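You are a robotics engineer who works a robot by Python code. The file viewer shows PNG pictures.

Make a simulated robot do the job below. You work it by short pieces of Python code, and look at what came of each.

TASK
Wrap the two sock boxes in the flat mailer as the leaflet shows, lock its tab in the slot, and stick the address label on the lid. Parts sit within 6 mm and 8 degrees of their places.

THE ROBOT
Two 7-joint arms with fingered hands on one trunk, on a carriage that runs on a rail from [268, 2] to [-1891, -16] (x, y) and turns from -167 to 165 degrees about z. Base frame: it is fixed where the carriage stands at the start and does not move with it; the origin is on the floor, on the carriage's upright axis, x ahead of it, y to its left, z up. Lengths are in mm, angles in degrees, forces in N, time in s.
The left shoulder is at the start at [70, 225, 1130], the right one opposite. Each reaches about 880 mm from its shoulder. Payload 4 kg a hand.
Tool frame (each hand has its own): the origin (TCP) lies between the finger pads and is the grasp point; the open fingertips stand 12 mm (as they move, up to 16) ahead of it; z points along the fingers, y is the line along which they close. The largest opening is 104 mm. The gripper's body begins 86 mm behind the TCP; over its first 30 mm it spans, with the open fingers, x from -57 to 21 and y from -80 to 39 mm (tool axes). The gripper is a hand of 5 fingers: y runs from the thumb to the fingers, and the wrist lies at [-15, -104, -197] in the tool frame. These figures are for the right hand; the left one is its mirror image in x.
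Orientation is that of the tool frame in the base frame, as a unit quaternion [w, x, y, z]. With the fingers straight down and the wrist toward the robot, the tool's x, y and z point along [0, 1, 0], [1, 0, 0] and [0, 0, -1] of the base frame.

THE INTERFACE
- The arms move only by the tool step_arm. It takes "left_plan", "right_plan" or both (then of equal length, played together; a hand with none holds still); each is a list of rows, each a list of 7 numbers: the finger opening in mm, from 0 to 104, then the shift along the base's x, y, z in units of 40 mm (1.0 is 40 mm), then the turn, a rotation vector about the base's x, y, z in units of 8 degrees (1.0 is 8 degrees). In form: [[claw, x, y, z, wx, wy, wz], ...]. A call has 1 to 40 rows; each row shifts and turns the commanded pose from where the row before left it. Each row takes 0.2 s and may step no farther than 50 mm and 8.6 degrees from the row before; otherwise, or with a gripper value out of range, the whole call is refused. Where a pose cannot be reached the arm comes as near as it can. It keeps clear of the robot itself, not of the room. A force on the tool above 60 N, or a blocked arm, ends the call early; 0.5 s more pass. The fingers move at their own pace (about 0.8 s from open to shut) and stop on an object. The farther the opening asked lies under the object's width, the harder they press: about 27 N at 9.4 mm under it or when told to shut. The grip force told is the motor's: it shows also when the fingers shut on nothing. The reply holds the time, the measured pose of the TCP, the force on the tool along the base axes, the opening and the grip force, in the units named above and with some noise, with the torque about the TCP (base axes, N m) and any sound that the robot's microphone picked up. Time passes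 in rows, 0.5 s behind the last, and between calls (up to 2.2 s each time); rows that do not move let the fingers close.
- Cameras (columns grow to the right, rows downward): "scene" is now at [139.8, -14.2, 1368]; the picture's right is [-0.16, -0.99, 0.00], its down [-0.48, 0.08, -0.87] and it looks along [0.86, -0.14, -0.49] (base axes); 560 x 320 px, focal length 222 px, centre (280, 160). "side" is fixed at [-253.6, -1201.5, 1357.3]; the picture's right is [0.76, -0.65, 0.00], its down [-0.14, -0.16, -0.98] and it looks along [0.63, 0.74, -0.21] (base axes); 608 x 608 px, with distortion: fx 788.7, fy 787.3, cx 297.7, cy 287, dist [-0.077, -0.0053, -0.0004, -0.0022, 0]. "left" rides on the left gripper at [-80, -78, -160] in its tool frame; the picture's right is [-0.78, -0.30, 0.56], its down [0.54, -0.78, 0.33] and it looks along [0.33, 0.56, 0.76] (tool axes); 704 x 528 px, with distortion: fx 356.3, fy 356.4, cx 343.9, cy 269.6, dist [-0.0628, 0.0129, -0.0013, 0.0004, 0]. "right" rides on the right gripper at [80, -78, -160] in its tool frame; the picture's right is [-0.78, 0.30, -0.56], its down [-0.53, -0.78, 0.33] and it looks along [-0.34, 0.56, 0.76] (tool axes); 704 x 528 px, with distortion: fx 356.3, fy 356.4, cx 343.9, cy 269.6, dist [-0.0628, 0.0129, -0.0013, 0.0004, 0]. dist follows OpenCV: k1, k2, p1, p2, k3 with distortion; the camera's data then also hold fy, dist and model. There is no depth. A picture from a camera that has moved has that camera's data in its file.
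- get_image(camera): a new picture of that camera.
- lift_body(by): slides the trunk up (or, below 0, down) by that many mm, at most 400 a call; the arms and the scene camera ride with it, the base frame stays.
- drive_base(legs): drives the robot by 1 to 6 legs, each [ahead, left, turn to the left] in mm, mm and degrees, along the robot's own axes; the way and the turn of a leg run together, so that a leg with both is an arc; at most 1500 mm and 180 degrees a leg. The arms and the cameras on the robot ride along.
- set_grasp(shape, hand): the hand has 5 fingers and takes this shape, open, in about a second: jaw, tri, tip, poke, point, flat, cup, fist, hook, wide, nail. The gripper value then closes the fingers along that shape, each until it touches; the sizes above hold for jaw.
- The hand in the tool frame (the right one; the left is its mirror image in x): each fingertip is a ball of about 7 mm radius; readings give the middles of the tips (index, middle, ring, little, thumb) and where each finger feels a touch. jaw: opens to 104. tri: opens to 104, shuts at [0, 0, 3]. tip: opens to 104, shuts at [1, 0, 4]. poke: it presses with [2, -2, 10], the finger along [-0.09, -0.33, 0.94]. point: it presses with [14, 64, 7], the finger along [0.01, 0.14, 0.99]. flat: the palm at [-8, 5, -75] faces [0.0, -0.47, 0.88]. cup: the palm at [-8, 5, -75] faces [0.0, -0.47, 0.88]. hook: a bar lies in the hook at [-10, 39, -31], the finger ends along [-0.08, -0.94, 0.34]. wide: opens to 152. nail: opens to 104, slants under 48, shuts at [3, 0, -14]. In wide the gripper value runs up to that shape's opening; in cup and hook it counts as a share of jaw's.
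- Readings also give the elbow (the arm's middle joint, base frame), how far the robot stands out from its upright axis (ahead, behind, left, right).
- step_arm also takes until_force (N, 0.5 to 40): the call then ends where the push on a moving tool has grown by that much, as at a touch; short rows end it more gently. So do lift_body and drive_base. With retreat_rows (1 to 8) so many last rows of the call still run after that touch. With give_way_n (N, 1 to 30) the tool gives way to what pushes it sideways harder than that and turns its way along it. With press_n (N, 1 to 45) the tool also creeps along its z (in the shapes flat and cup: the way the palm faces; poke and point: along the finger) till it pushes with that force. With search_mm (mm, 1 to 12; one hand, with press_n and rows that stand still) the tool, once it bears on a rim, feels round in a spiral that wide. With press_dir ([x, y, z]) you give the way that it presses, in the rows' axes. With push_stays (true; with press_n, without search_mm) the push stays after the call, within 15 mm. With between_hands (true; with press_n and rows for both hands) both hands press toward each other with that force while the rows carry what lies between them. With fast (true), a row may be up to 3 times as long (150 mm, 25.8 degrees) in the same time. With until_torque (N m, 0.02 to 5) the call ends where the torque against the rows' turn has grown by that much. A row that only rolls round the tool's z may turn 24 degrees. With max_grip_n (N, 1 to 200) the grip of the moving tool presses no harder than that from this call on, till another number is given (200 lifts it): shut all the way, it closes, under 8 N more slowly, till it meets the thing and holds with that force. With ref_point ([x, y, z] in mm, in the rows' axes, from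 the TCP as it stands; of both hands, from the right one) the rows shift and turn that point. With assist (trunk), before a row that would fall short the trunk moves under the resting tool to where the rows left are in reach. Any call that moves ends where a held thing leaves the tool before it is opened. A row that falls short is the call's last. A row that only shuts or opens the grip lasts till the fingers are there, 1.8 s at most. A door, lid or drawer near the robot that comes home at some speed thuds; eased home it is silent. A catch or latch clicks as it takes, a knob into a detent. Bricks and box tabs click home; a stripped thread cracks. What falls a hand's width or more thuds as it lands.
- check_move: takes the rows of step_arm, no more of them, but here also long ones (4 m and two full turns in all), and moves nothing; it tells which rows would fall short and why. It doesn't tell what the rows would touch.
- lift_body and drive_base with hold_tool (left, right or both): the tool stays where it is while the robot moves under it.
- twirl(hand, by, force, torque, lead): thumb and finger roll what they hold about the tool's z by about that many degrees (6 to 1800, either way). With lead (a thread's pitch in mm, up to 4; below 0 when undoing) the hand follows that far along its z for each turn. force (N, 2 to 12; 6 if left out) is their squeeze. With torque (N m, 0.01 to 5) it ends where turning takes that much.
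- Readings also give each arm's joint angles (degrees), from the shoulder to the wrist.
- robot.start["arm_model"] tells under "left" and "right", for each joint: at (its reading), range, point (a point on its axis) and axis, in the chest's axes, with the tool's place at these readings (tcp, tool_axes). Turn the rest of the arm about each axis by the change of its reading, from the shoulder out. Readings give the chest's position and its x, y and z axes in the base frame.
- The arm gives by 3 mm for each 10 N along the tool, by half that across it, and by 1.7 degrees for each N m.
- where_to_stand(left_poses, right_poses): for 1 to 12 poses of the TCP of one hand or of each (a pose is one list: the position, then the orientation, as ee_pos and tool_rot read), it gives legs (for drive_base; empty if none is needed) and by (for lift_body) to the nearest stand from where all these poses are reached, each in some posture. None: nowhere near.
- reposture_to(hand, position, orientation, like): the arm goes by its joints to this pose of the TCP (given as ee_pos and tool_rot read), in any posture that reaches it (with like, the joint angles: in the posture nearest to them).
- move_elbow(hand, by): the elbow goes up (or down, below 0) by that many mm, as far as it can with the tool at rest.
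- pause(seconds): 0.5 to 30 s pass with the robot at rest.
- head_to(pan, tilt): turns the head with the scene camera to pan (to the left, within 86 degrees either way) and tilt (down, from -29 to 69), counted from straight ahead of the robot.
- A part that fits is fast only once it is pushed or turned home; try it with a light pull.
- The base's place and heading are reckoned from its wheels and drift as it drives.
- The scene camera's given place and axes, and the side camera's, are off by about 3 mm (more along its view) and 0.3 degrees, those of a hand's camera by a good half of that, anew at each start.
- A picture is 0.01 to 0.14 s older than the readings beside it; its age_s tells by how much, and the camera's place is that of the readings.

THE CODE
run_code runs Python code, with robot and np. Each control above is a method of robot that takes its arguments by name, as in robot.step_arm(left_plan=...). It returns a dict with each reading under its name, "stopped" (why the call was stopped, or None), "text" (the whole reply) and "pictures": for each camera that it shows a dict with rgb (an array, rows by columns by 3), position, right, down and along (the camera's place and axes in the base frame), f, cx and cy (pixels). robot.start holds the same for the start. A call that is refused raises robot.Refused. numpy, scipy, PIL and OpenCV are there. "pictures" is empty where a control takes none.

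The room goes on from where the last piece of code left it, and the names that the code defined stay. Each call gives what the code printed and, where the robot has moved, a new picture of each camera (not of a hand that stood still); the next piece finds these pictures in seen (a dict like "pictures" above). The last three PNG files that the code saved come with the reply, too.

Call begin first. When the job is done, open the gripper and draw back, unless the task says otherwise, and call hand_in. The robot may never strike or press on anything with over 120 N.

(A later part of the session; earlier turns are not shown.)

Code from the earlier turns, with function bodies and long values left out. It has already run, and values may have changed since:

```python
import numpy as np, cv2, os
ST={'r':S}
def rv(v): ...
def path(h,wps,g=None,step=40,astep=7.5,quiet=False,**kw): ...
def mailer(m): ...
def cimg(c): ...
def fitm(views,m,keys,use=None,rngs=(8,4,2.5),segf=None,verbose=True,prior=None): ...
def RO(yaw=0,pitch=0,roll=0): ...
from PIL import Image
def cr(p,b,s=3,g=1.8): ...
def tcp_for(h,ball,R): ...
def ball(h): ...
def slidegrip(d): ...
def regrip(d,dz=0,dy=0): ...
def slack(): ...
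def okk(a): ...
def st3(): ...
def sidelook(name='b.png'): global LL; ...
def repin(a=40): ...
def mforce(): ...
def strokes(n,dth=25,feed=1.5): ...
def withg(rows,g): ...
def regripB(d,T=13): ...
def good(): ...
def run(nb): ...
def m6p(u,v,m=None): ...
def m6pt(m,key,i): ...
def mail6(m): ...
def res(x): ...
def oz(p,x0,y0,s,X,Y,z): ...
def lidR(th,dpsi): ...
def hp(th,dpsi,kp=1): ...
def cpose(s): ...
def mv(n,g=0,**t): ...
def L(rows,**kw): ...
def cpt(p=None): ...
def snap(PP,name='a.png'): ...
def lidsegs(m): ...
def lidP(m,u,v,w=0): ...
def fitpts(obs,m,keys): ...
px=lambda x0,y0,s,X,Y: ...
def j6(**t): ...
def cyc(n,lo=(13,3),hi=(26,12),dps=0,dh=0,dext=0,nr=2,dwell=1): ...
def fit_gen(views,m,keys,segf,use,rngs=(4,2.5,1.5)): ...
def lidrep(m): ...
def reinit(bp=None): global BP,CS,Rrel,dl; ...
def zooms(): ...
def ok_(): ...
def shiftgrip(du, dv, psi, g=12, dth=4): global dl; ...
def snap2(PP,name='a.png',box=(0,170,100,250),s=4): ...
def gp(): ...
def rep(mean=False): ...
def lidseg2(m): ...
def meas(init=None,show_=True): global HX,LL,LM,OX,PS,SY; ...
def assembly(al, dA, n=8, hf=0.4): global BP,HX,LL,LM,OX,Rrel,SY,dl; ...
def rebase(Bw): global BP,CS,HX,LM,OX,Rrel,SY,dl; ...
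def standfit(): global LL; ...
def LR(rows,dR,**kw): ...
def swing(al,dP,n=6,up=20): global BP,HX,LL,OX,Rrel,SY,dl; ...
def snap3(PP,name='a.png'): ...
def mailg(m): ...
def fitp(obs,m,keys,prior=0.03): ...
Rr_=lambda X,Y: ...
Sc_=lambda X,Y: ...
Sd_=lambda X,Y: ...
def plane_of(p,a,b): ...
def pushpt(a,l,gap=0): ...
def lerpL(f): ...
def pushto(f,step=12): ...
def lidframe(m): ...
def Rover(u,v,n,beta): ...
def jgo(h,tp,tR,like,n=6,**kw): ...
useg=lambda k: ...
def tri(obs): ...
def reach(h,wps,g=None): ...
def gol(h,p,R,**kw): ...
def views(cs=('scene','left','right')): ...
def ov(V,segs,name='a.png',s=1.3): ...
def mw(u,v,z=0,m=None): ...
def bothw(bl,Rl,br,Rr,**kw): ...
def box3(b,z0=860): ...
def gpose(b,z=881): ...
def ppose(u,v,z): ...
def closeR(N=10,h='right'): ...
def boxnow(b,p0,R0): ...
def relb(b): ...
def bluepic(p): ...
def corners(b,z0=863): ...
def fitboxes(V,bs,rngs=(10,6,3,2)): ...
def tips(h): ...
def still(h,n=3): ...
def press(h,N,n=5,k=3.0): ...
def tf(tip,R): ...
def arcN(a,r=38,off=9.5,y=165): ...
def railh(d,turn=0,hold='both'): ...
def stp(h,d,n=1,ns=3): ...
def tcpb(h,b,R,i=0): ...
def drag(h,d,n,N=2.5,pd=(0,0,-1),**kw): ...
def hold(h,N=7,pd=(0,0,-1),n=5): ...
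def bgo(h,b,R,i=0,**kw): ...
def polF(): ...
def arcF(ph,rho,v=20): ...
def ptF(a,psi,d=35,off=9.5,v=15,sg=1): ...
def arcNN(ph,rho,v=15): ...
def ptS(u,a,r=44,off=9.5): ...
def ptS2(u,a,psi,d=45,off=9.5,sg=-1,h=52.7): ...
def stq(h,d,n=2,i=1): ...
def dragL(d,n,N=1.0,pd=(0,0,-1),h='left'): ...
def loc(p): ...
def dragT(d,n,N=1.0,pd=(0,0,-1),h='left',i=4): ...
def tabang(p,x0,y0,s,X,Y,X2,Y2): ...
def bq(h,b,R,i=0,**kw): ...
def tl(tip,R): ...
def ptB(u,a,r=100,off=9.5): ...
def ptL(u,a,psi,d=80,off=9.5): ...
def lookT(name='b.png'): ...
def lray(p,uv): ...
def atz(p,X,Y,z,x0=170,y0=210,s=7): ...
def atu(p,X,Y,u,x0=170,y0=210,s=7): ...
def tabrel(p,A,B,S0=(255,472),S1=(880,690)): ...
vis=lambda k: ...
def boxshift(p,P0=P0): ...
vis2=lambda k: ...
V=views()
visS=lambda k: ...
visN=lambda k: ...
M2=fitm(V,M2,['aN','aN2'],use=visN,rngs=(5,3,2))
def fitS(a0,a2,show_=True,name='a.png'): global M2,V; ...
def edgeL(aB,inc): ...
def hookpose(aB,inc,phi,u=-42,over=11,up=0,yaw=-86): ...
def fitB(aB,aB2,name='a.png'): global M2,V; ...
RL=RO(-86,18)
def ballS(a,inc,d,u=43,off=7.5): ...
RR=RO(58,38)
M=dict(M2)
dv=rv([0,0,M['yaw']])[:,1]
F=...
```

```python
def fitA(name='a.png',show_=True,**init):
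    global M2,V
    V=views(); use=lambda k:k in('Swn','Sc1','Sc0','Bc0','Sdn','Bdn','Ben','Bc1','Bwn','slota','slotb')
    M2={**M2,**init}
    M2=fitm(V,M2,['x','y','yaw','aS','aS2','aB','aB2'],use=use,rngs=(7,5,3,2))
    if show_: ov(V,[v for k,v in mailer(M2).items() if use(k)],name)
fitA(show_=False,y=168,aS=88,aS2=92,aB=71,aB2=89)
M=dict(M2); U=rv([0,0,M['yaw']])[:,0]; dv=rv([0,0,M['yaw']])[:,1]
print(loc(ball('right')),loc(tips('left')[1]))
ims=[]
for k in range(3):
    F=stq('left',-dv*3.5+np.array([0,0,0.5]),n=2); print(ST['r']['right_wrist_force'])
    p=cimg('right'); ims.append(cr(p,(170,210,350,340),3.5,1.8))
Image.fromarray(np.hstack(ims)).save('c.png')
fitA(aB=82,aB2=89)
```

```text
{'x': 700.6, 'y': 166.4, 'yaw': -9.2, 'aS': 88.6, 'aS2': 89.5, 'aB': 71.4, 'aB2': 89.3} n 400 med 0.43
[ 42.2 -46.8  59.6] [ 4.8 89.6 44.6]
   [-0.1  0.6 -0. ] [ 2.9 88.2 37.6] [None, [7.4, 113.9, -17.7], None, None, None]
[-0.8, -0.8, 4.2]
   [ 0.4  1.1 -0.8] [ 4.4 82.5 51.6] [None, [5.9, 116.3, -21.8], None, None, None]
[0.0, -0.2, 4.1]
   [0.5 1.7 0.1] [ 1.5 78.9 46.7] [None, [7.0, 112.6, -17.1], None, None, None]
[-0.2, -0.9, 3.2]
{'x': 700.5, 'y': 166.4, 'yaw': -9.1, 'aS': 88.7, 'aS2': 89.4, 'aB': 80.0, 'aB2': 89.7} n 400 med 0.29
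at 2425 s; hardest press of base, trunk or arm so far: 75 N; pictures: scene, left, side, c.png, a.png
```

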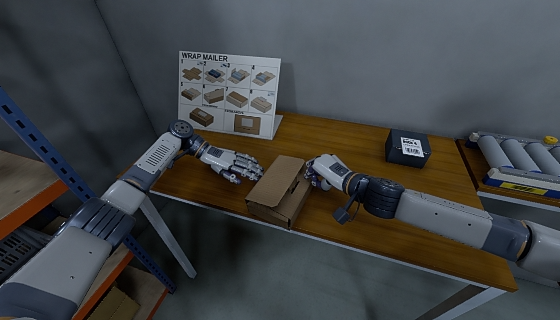

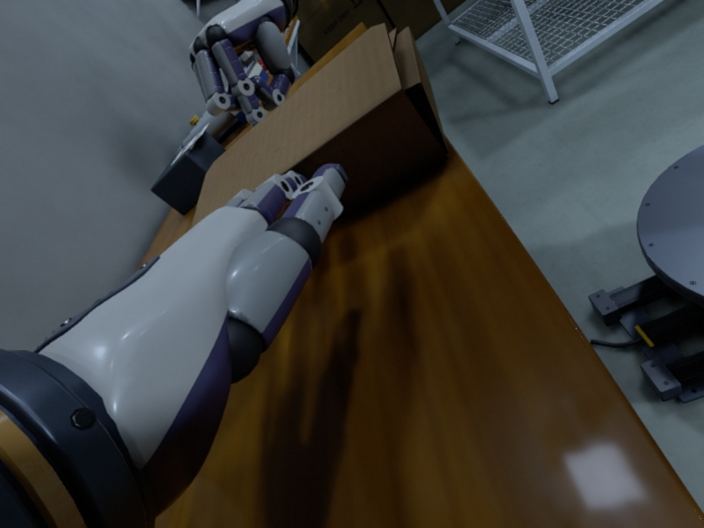

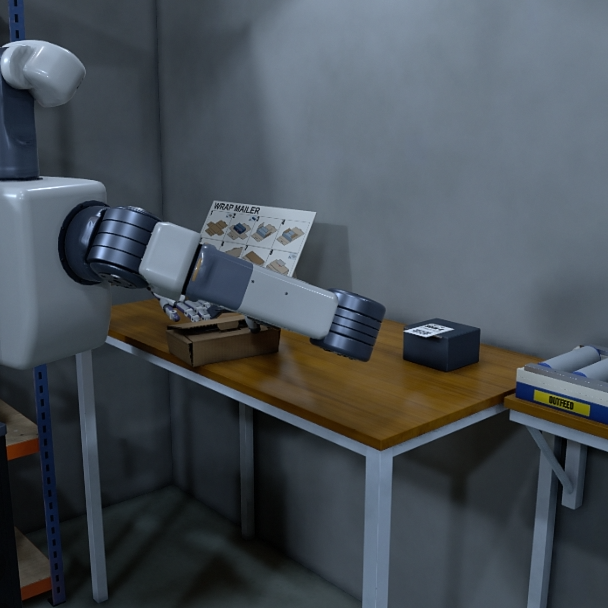

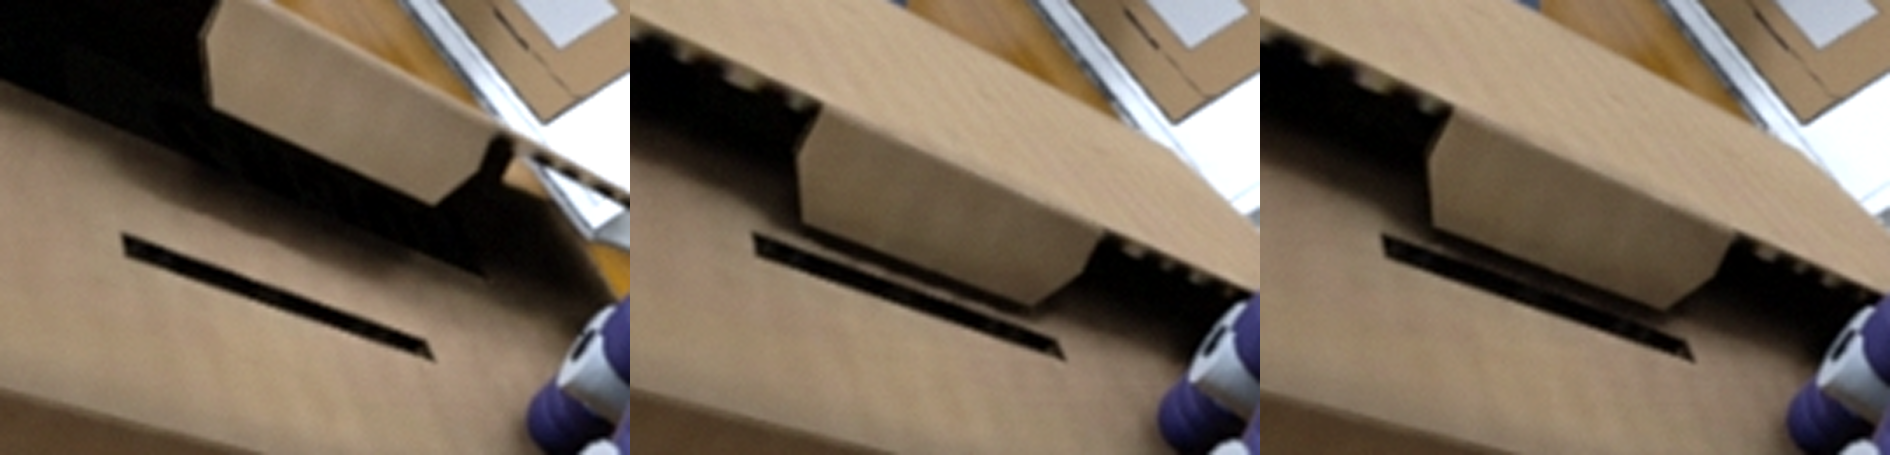

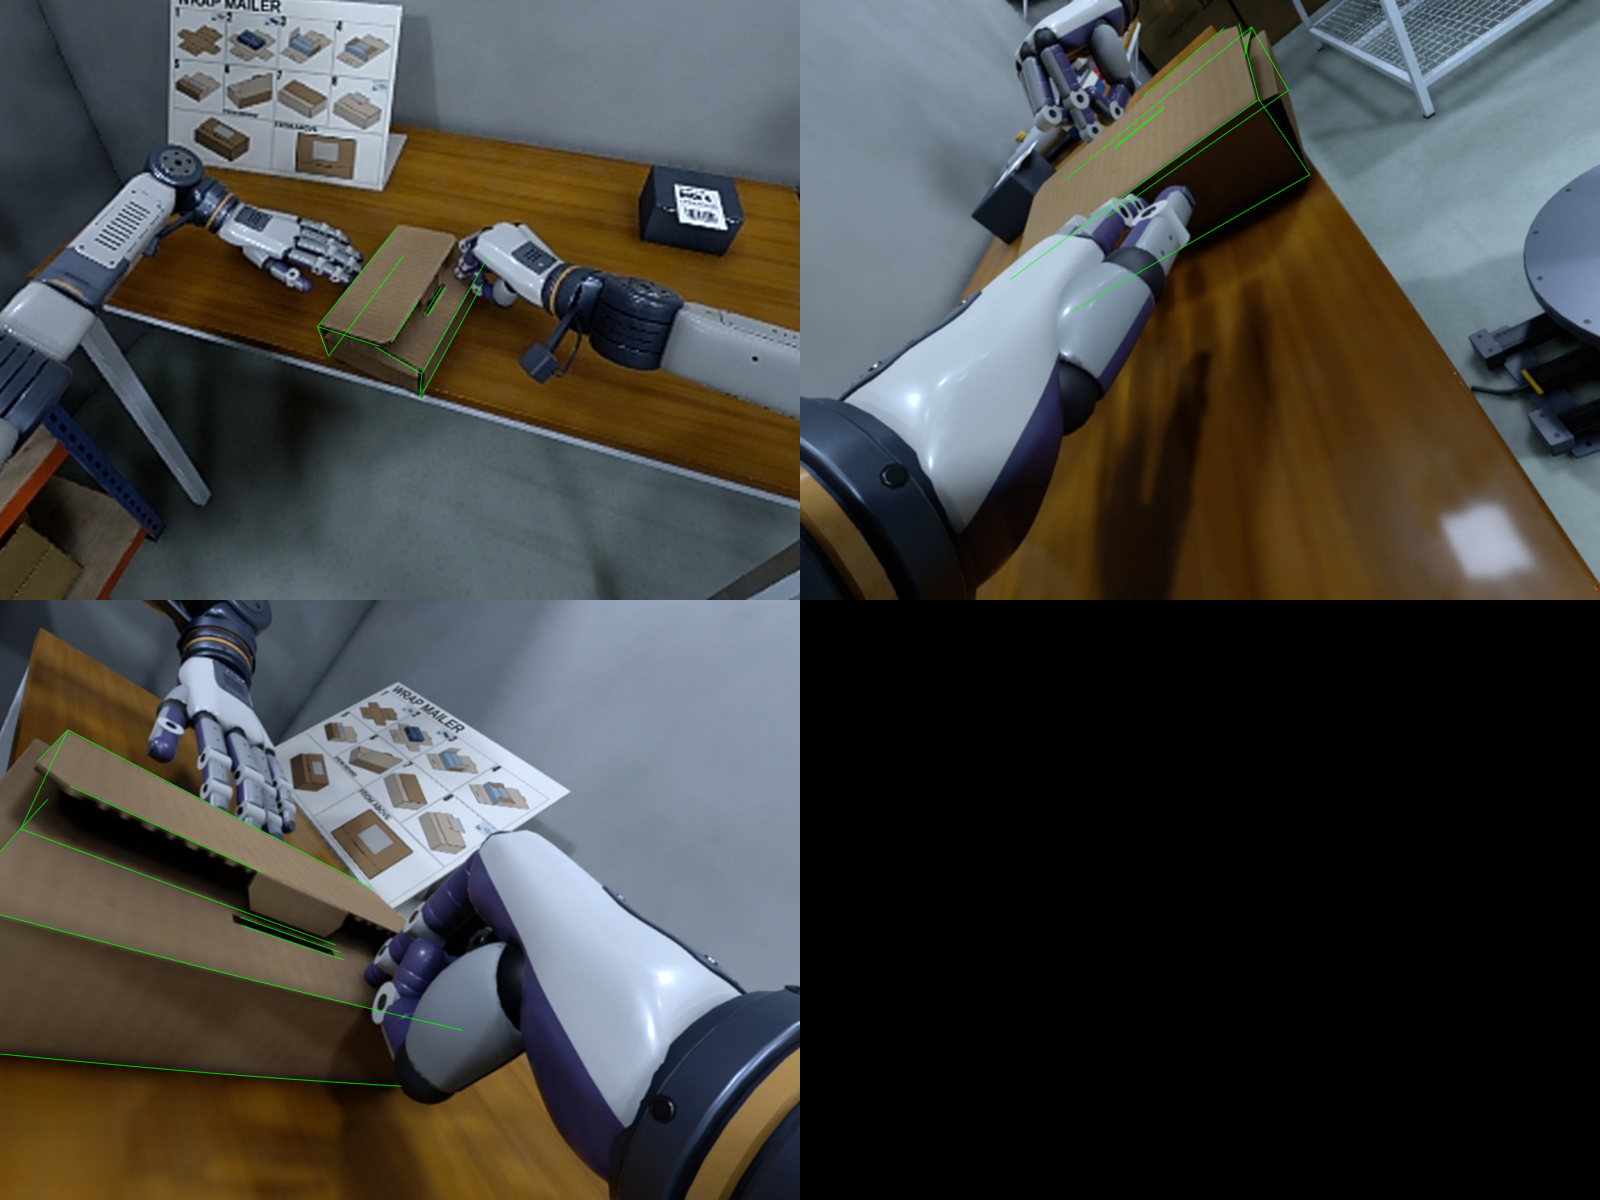

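```python
ST['r'].pop('heard',None)
F=stq('right',np.array([0,0,-1.5])+dv*0.8,i=0)
ims=[]
for k in range(3):
    F=stq('left',-dv*3.0,n=2); print(ST['r']['right_wrist_force'],ST['r'].get('heard'))
    p=cimg('right'); ims.append(cr(p,(170,210,350,340),3.5,1.8))
    if F@dv>5: break
Image.fromarray(np.hstack(ims)).save('c.png')
fitA(aB=87,aB2=89,show_=False)
```

```text
[-0.9 -1.6  5.4] [ 44.4 -44.8  60.8] [[2.0, -0.6, 6.6], None, None, None, None]
   [-0.1  1.5  0.2] [ 2.3 74.4 46.6] [None, [7.3, 113.9, -18.4], None, None, None]
[-1.4, -2.2, 4.5] None
   [0.  2.7 1.1] [ 2.6 72.7 47.9] [None, [6.6, 113.9, -18.2], None, None, None]
[-0.4, -1.9, 6.0] None
   [0.3 4.2 0.6] [ 4.4 70.4 46.8] [None, [5.6, 115.0, -18.1], None, None, None]
[-0.9, -1.9, 5.2] None
{'x': 701.5, 'y': 165.7, 'yaw': -9.1, 'aS': 89.1, 'aS2': 89.3, 'aB': 90.9, 'aB2': 85.2} n 421 med 0.3
at 2431 s; hardest press of base, trunk or arm so far: 75 N; pictures: scene, left, side, c.png
```

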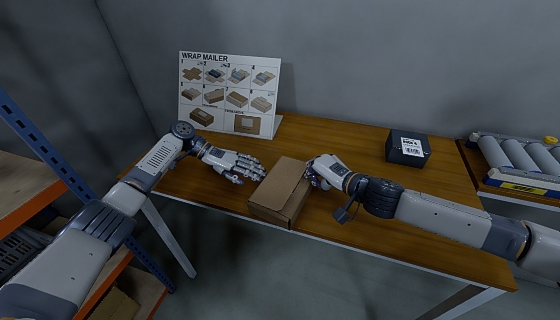

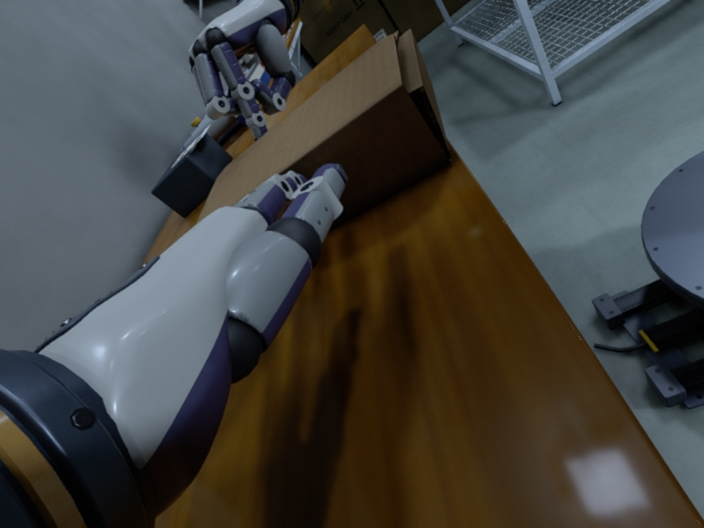

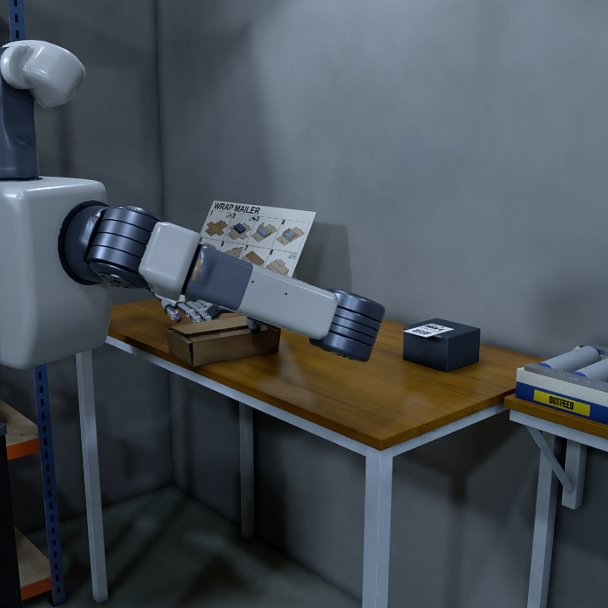

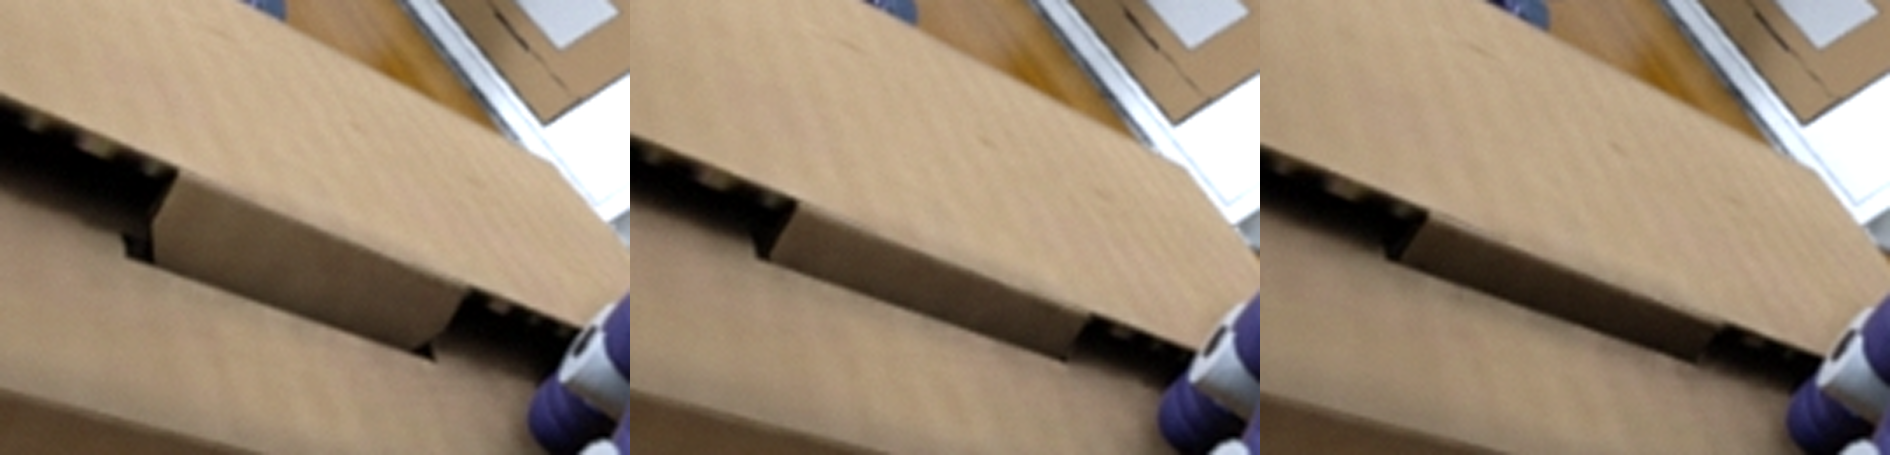

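```python
M=dict(M2); U=rv([0,0,M['yaw']])[:,0]; dv=rv([0,0,M['yaw']])[:,1]
ims=[]
F=stq('left',dv*4,n=3); F=stq('left',dv*8,n=3); p=cimg('right'); ims.append(cr(p,(170,210,350,340),3.5,1.8))
RL=RO(-84,18)
w=[(tcpb('left',mw(5,84,82),RL,1),RL),(tcpb('left',mw(8,-8,84),RL,1),RL)]
if reach('left',w): path('left',w,step=15,quiet=True)
print([loc(t) for t in tips('left')]); p=cimg('right'); ims.append(cr(p,(170,210,350,340),3.5,1.8))
F=stq('left',(0,0,-12),n=4)
for k in range(6):
    F=stq('left',(0,0,-2.2))
    if F[2]>6: break
print(ST['r'].get('heard'),ST['r']['right_wrist_force']); p=cimg('right'); ims.append(cr(p,(170,210,350,340),3.5,1.8))
Image.fromarray(np.hstack(ims)).save('c.png')
```

```text
[-0.   1.6  0.2] [ 2.6 73.9 44.8] [None, [7.2, 112.5, -17.4], None, None, None]
   [0.4 0.6 0.3] [ 1.5 82.1 45.8] [None, [7.3, 112.6, -16.8], None, None, None]
[array([-18.2,  -3.1,  87.9]), array([ 6.2, -8.8, 85.4]), array([26.5,  7.3, 85.9]), array([41. , 38.4, 93.2]), array([-56.3,  33.7,  95.5])]
   [0.2 0.6 2.2] [ 7.9 -9.  75.2] [None, [11.2, 106.5, -15.3], None, None, None]
   [-0.4  0.6  4.9] [ 9.  -8.1 77.4] [[-11.7, 96.8, -20.9], [10.1, 106.6, -17.8], [31.8, 96.8, -17.8], None, None]
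   [0.3 1.  5. ] [  8.1 -10.6  75.5] [[-12.0, 95.3, -19.2], [11.3, 106.2, -15.4], None, None, None]
   [0.8 0.1 7.3] [ 8.4 -8.8 73. ] [[-11.8, 95.6, -18.4], [10.4, 105.4, -16.2], None, None, None]
None [0.9, -0.8, 4.0]
at 2446 s; hardest press of base, trunk or arm so far: 75 N; pictures: scene, left, side, c.png
```

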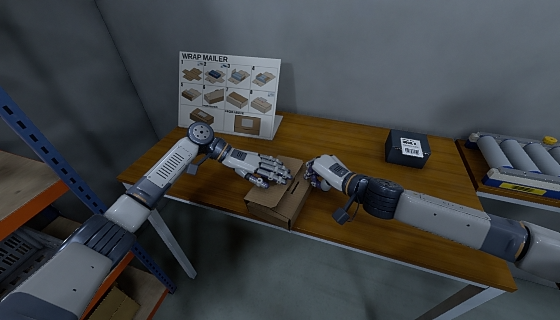

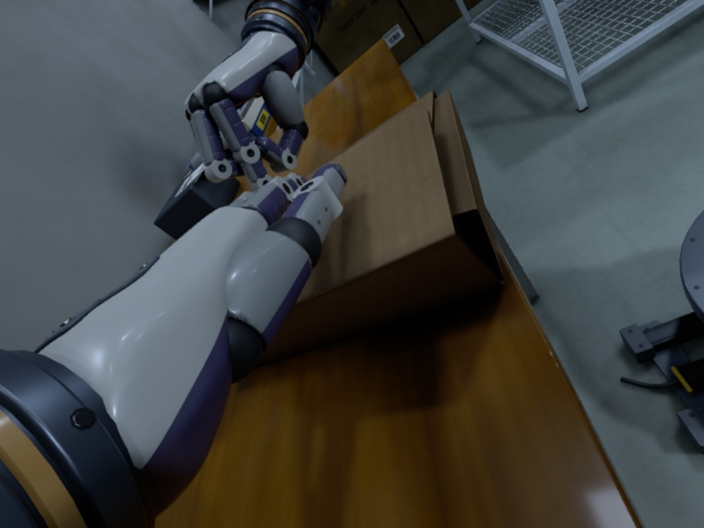

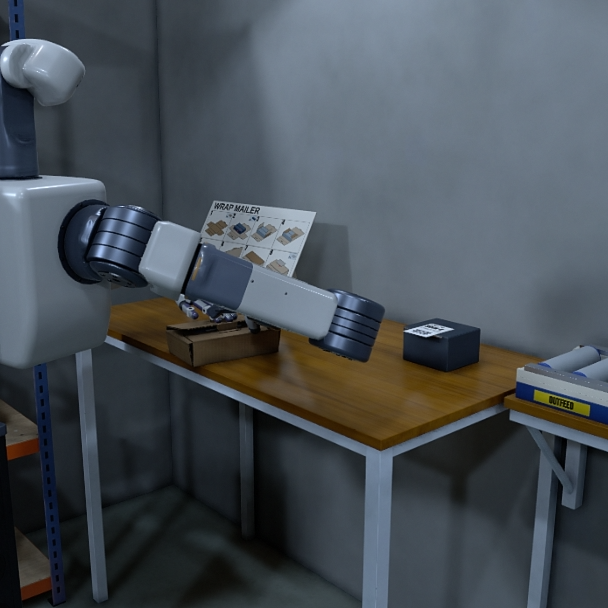

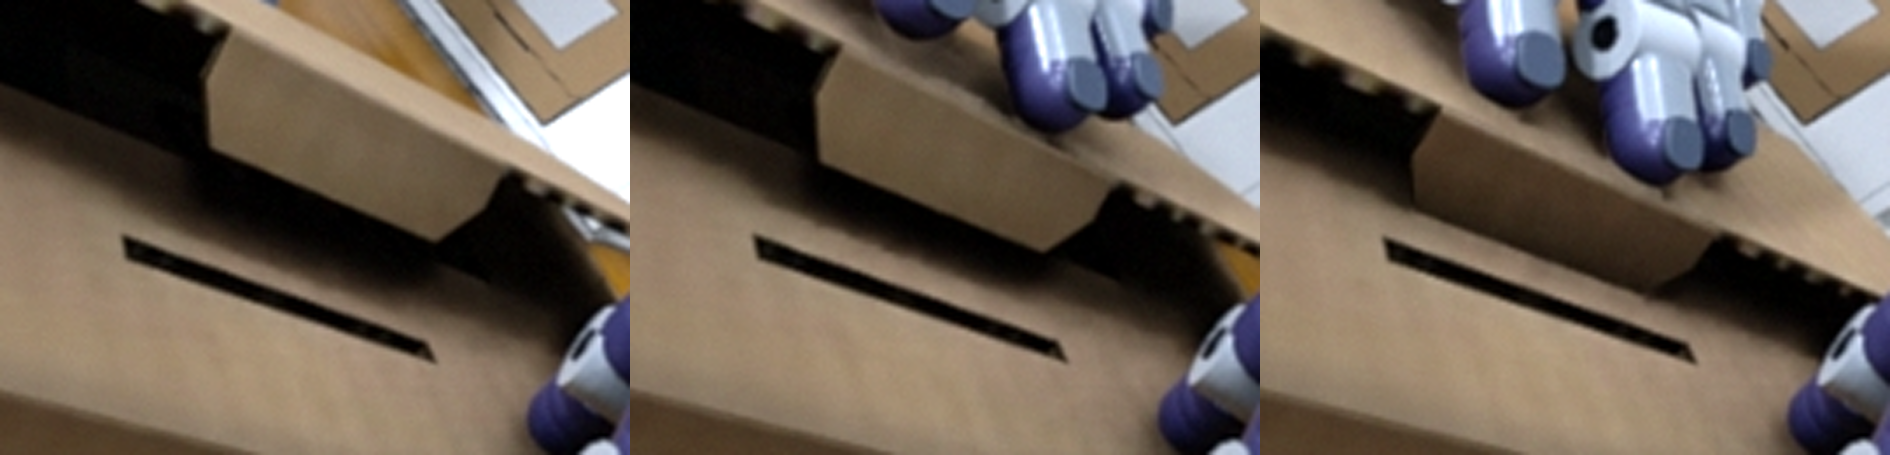

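```python
F=stq('left',(0,0,22),n=5)
fitA(aB=73,aB2=89,show_=False)
M=dict(M2); U=rv([0,0,M['yaw']])[:,0]; dv=rv([0,0,M['yaw']])[:,1]
a=np.radians(M['aB']);i=np.radians(180-M['aB']-M['aB2'])
c=np.array([M['W']/2+54.7*np.cos(a),3.3+54.7*np.sin(a)]); b=c+24*np.array([-np.cos(i),np.sin(i)])+7.5*np.array([np.sin(i),np.cos(i)]); print(b)
RL=RO(-88,14)
w=[(tcpb('left',mw(8,b[0],96),RL,1),RL),(tcpb('left',mw(8,b[0],b[1]+4),RL,1),RL)]
if reach('left',w): path('left',w,step=12,quiet=True)
print([loc(t) for t in tips('left')],ST['r']['left_joint angles'])
for k in range(7):
    F=stq('left',np.array([0,0,-2.5])-dv*0.8)
    if F[2]>3.5: break
p=lookT(); print(still('right'),loc(ball('right')))
```

```text
[-0.   0.1  0.1] [ 7.4 -9.3 88.2] [[-11.8, 95.6, -18.4], [10.4, 105.4, -16.2], None, None, None]
{'x': 700.4, 'y': 166.0, 'yaw': -9.0, 'aS': 89.1, 'aS2': 89.6, 'aB': 72.7, 'aB2': 91.1} n 411 med 0.45
[59.  69.4]
[array([-14.9,  65.5,  76.2]), array([ 8.3, 57.6, 73.9]), array([29.6, 72.5, 76.4]), array([ 46.5, 100.7,  81.4]), array([-50.8, 103.1,  88.2])] [58.7, 25.4, -41.1, 52.7, 98.7, -94.8, -85.4]
   [ 0.1 -0.1 -0.4] [ 7.7 58.  69.4] [[-11.8, 95.6, -18.4], [10.4, 105.4, -16.2], None, None, None]
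   [0.1 0.7 1. ] [ 7.6 57.9 69.8] [None, [10.0, 106.0, -12.0], None, None, None]
   [-0.1  0.2  1.7] [10.1 57.  69.1] [None, [10.7, 107.6, -14.3], None, None, None]
   [0.4 0.4 2.7] [ 9.9 55.8 64.5] [None, [10.0, 105.8, -14.1], None, None, None]
   [0.2 1.  3.9] [ 8.8 55.2 64.9] [None, [10.3, 105.8, -15.1], None, None, None]
[ 0.3 -0.2  4.7] [ 44.8 -44.7  60.5]
at 2460 s; hardest press of base, trunk or arm so far: 75 N; pictures: scene, left, side, b.png
```

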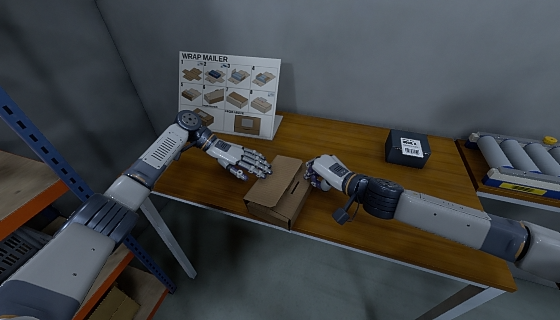

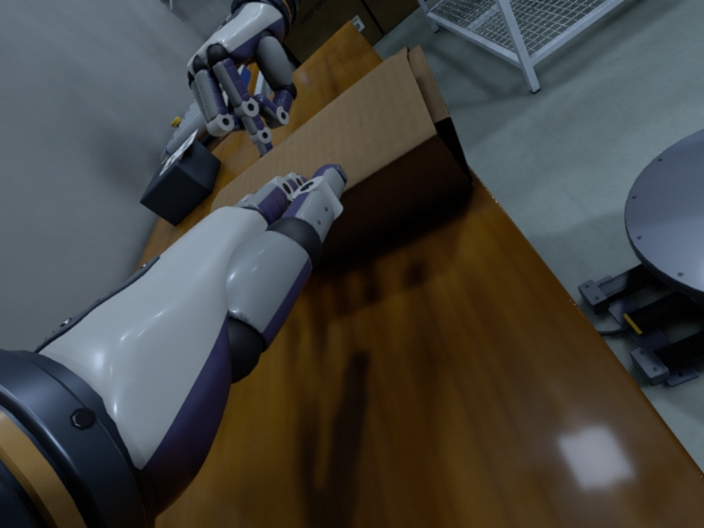

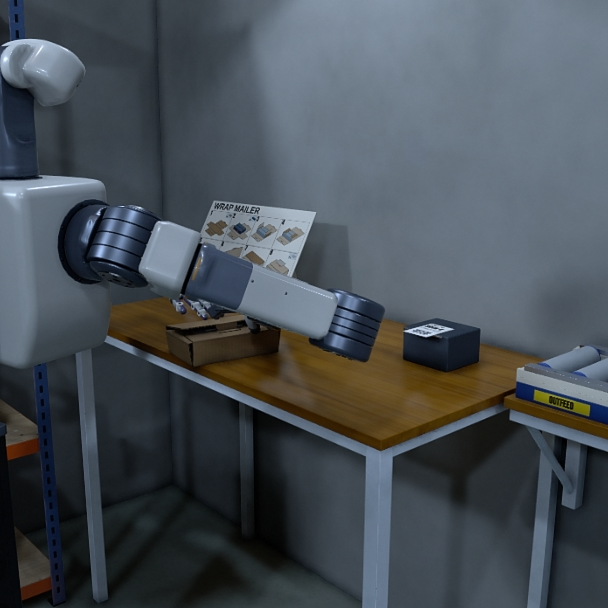

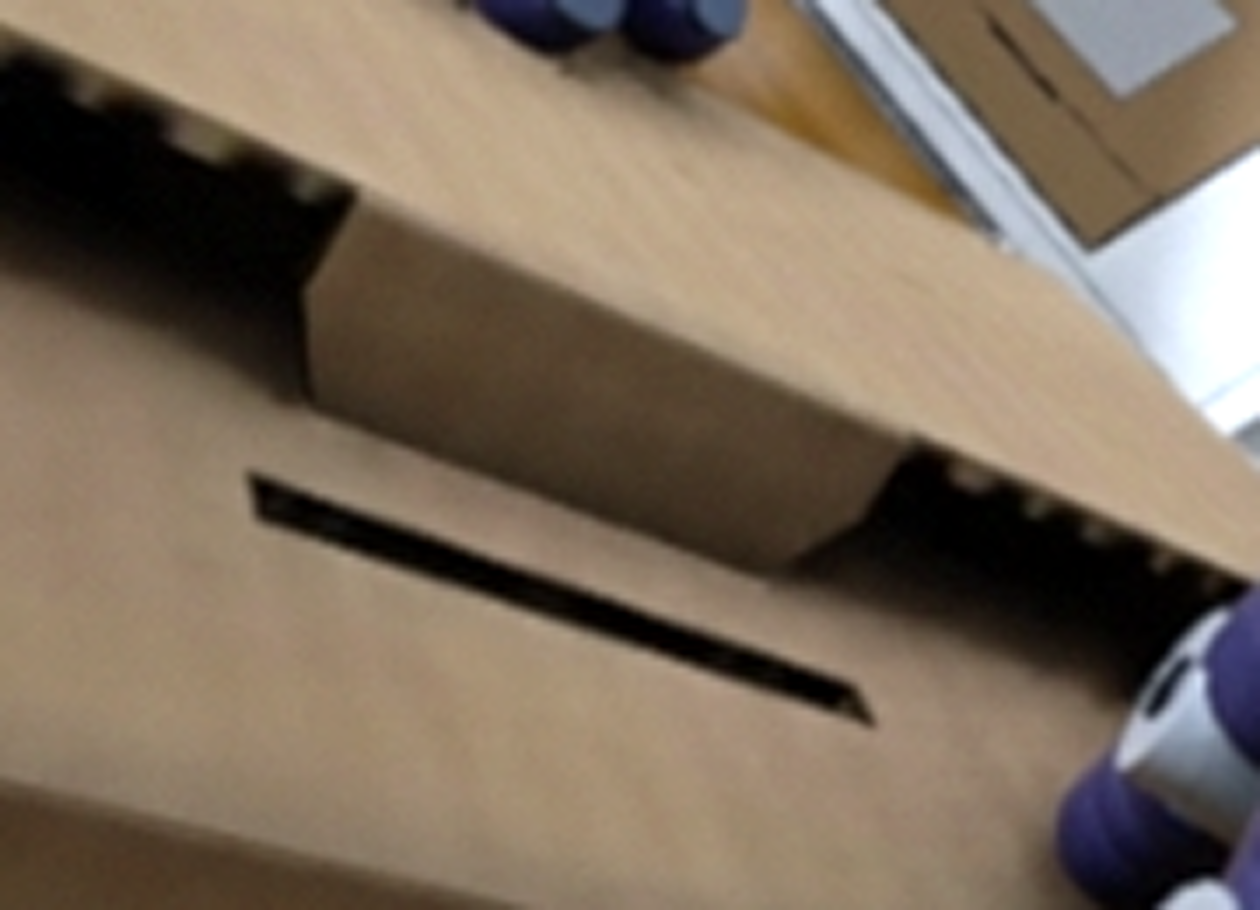

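```python
ST['r'].pop('heard',None)
F=stq('right',np.array([0,0,-1.0]),i=0)
ims=[];dz=0
for k in range(4):
    F=stq('left',-dv*3.0+np.array([0,0,dz]),n=2); dz=float(np.clip((F[2]-4.8)*0.8,-2,1)); print(ST['r']['right_wrist_force'],ST['r'].get('heard'))
    p=cimg('right'); ims.append(cr(p,(170,210,350,340),2.6,1.8))
    if F@dv>5.5: break
Image.fromarray(np.hstack(ims)).save('c.png'); p=lookT()
```

```text
[-0.3 -0.4  6.4] [ 44.5 -44.5  59.1] [[1.8, -0.6, 6.9], None, None, None, None]
   [0.7 1.5 5.1] [ 9.2 53.4 66.2] [None, [11.1, 105.1, -14.7], None, None, None]
[-0.1, -1.5, 6.6] None
   [1.8 1.8 6. ] [ 7.2 48.6 66.1] [None, [10.1, 105.2, -15.2], None, None, None]
[-1.1, 0.6, 6.2] None
   [0.9 1.9 6.2] [ 8.  47.5 66. ] [None, [10.6, 104.8, -13.3], None, None, None]
[-0.1, -0.9, 6.0] None
   [-0.5  1.1  2.7] [ 7.2 43.6 68.7] [None, [11.2, 105.3, -14.0], None, None, None]
[0.3, -1.0, 5.8] None
at 2469 s; hardest press of base, trunk or arm so far: 75 N; pictures: scene, left, side, c.png, b.png
```

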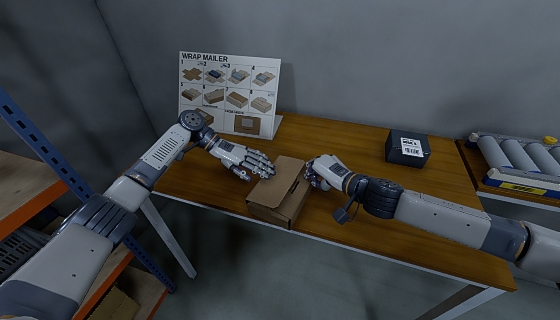

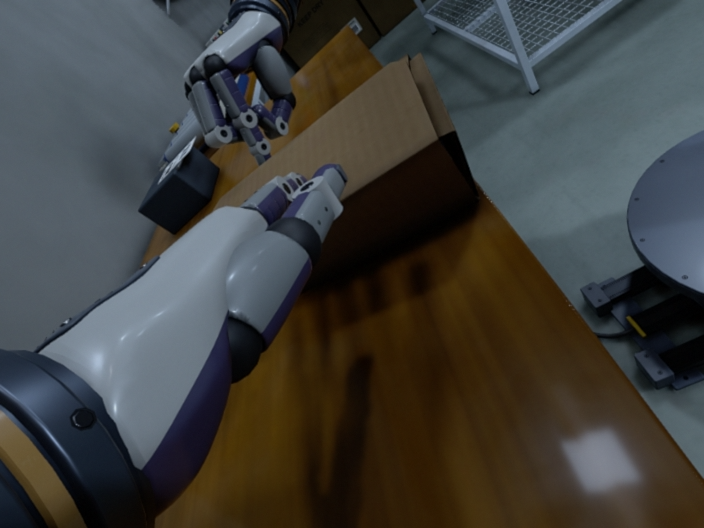

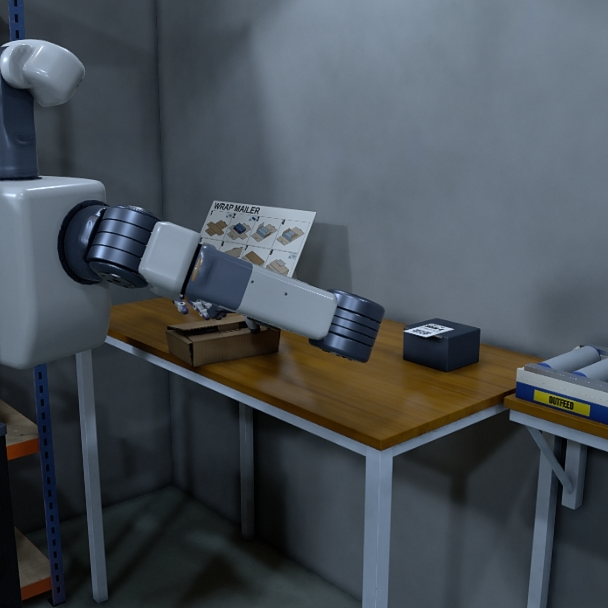

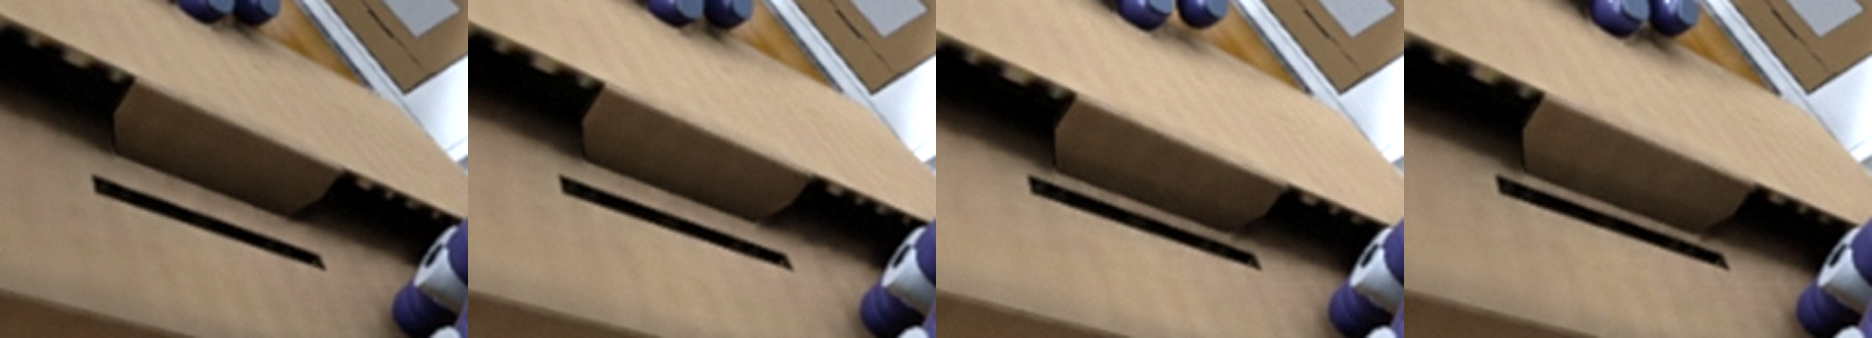

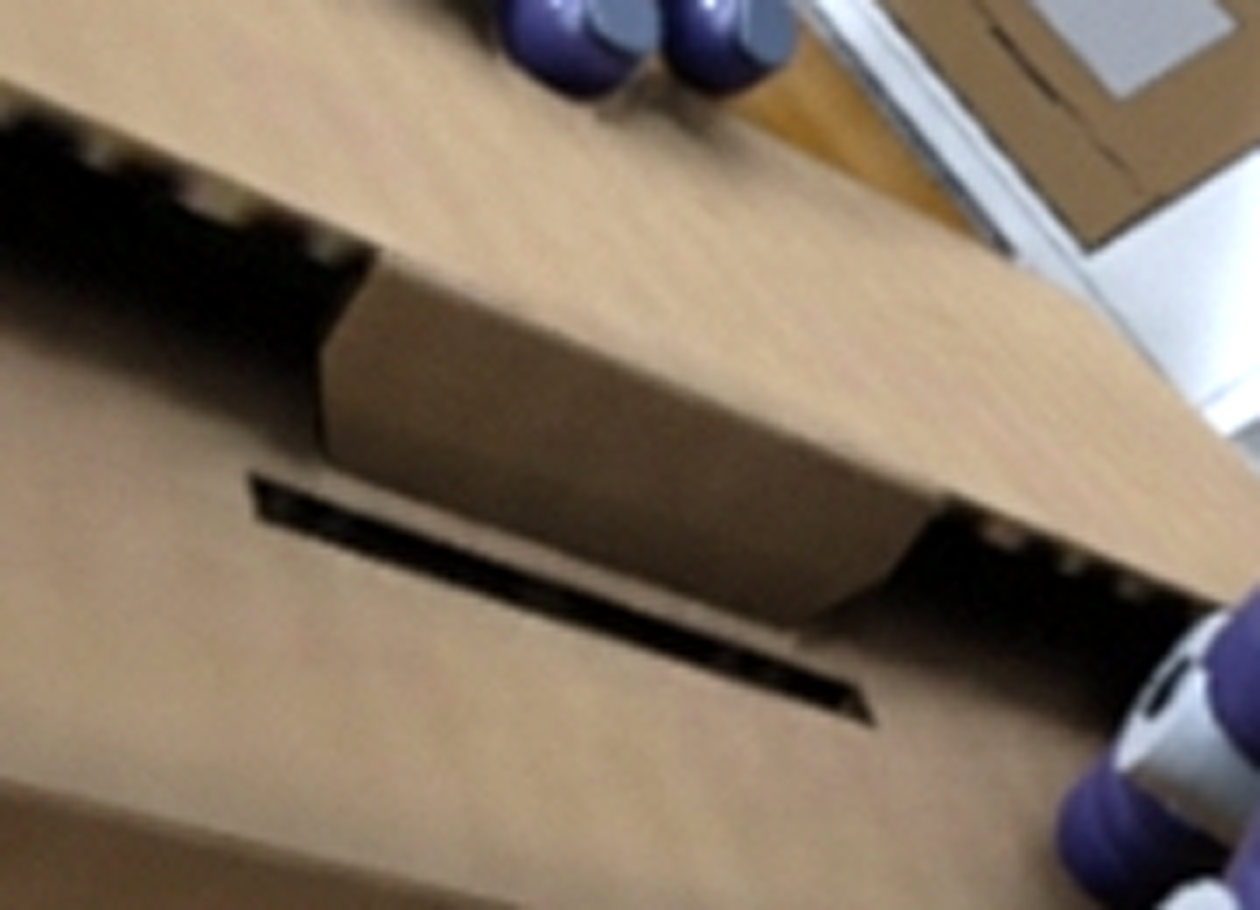

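```python
ims=[]
F=stq('left',np.array([0,0,-2.0]))
dz=-0.3
for k in range(3):
    F=stq('left',-dv*2.5+np.array([0,0,dz]),n=2); dz=float(np.clip((F[2]-5.5)*0.6,-2,0.3)); print(ST['r']['right_wrist_force'],ST['r'].get('heard'))
    p=cimg('right'); ims.append(cr(p,(170,210,350,340),3.5,1.8))
    if F@dv>5.5 or ST['r'].get('heard'): break
Image.fromarray(np.hstack(ims)).save('c.png'); p=lookT()
```

```text
[-0.3  0.9  3.5] [ 8.1 41.2 67.6] [[-12.5, 94.6, -17.7], [10.6, 106.6, -15.9], None, None, None]
   [0.2 2.3 5.4] [ 8.9 41.3 67.2] [None, [9.7, 106.5, -15.4], None, None, None]
[-0.4, -0.7, 6.6] None
   [0.  2.3 5.7] [ 9.8 39.  68.6] [None, [11.0, 105.4, -14.3], None, None, None]
[0.4, -1.1, 6.2] None
   [0.3 2.3 5.9] [ 9.4 36.5 68. ] [None, [9.7, 105.5, -14.9], None, None, None]
[0.0, -1.3, 5.8] None
at 2477 s; hardest press of base, trunk or arm so far: 75 N; pictures: scene, left, side, c.png, b.png
```

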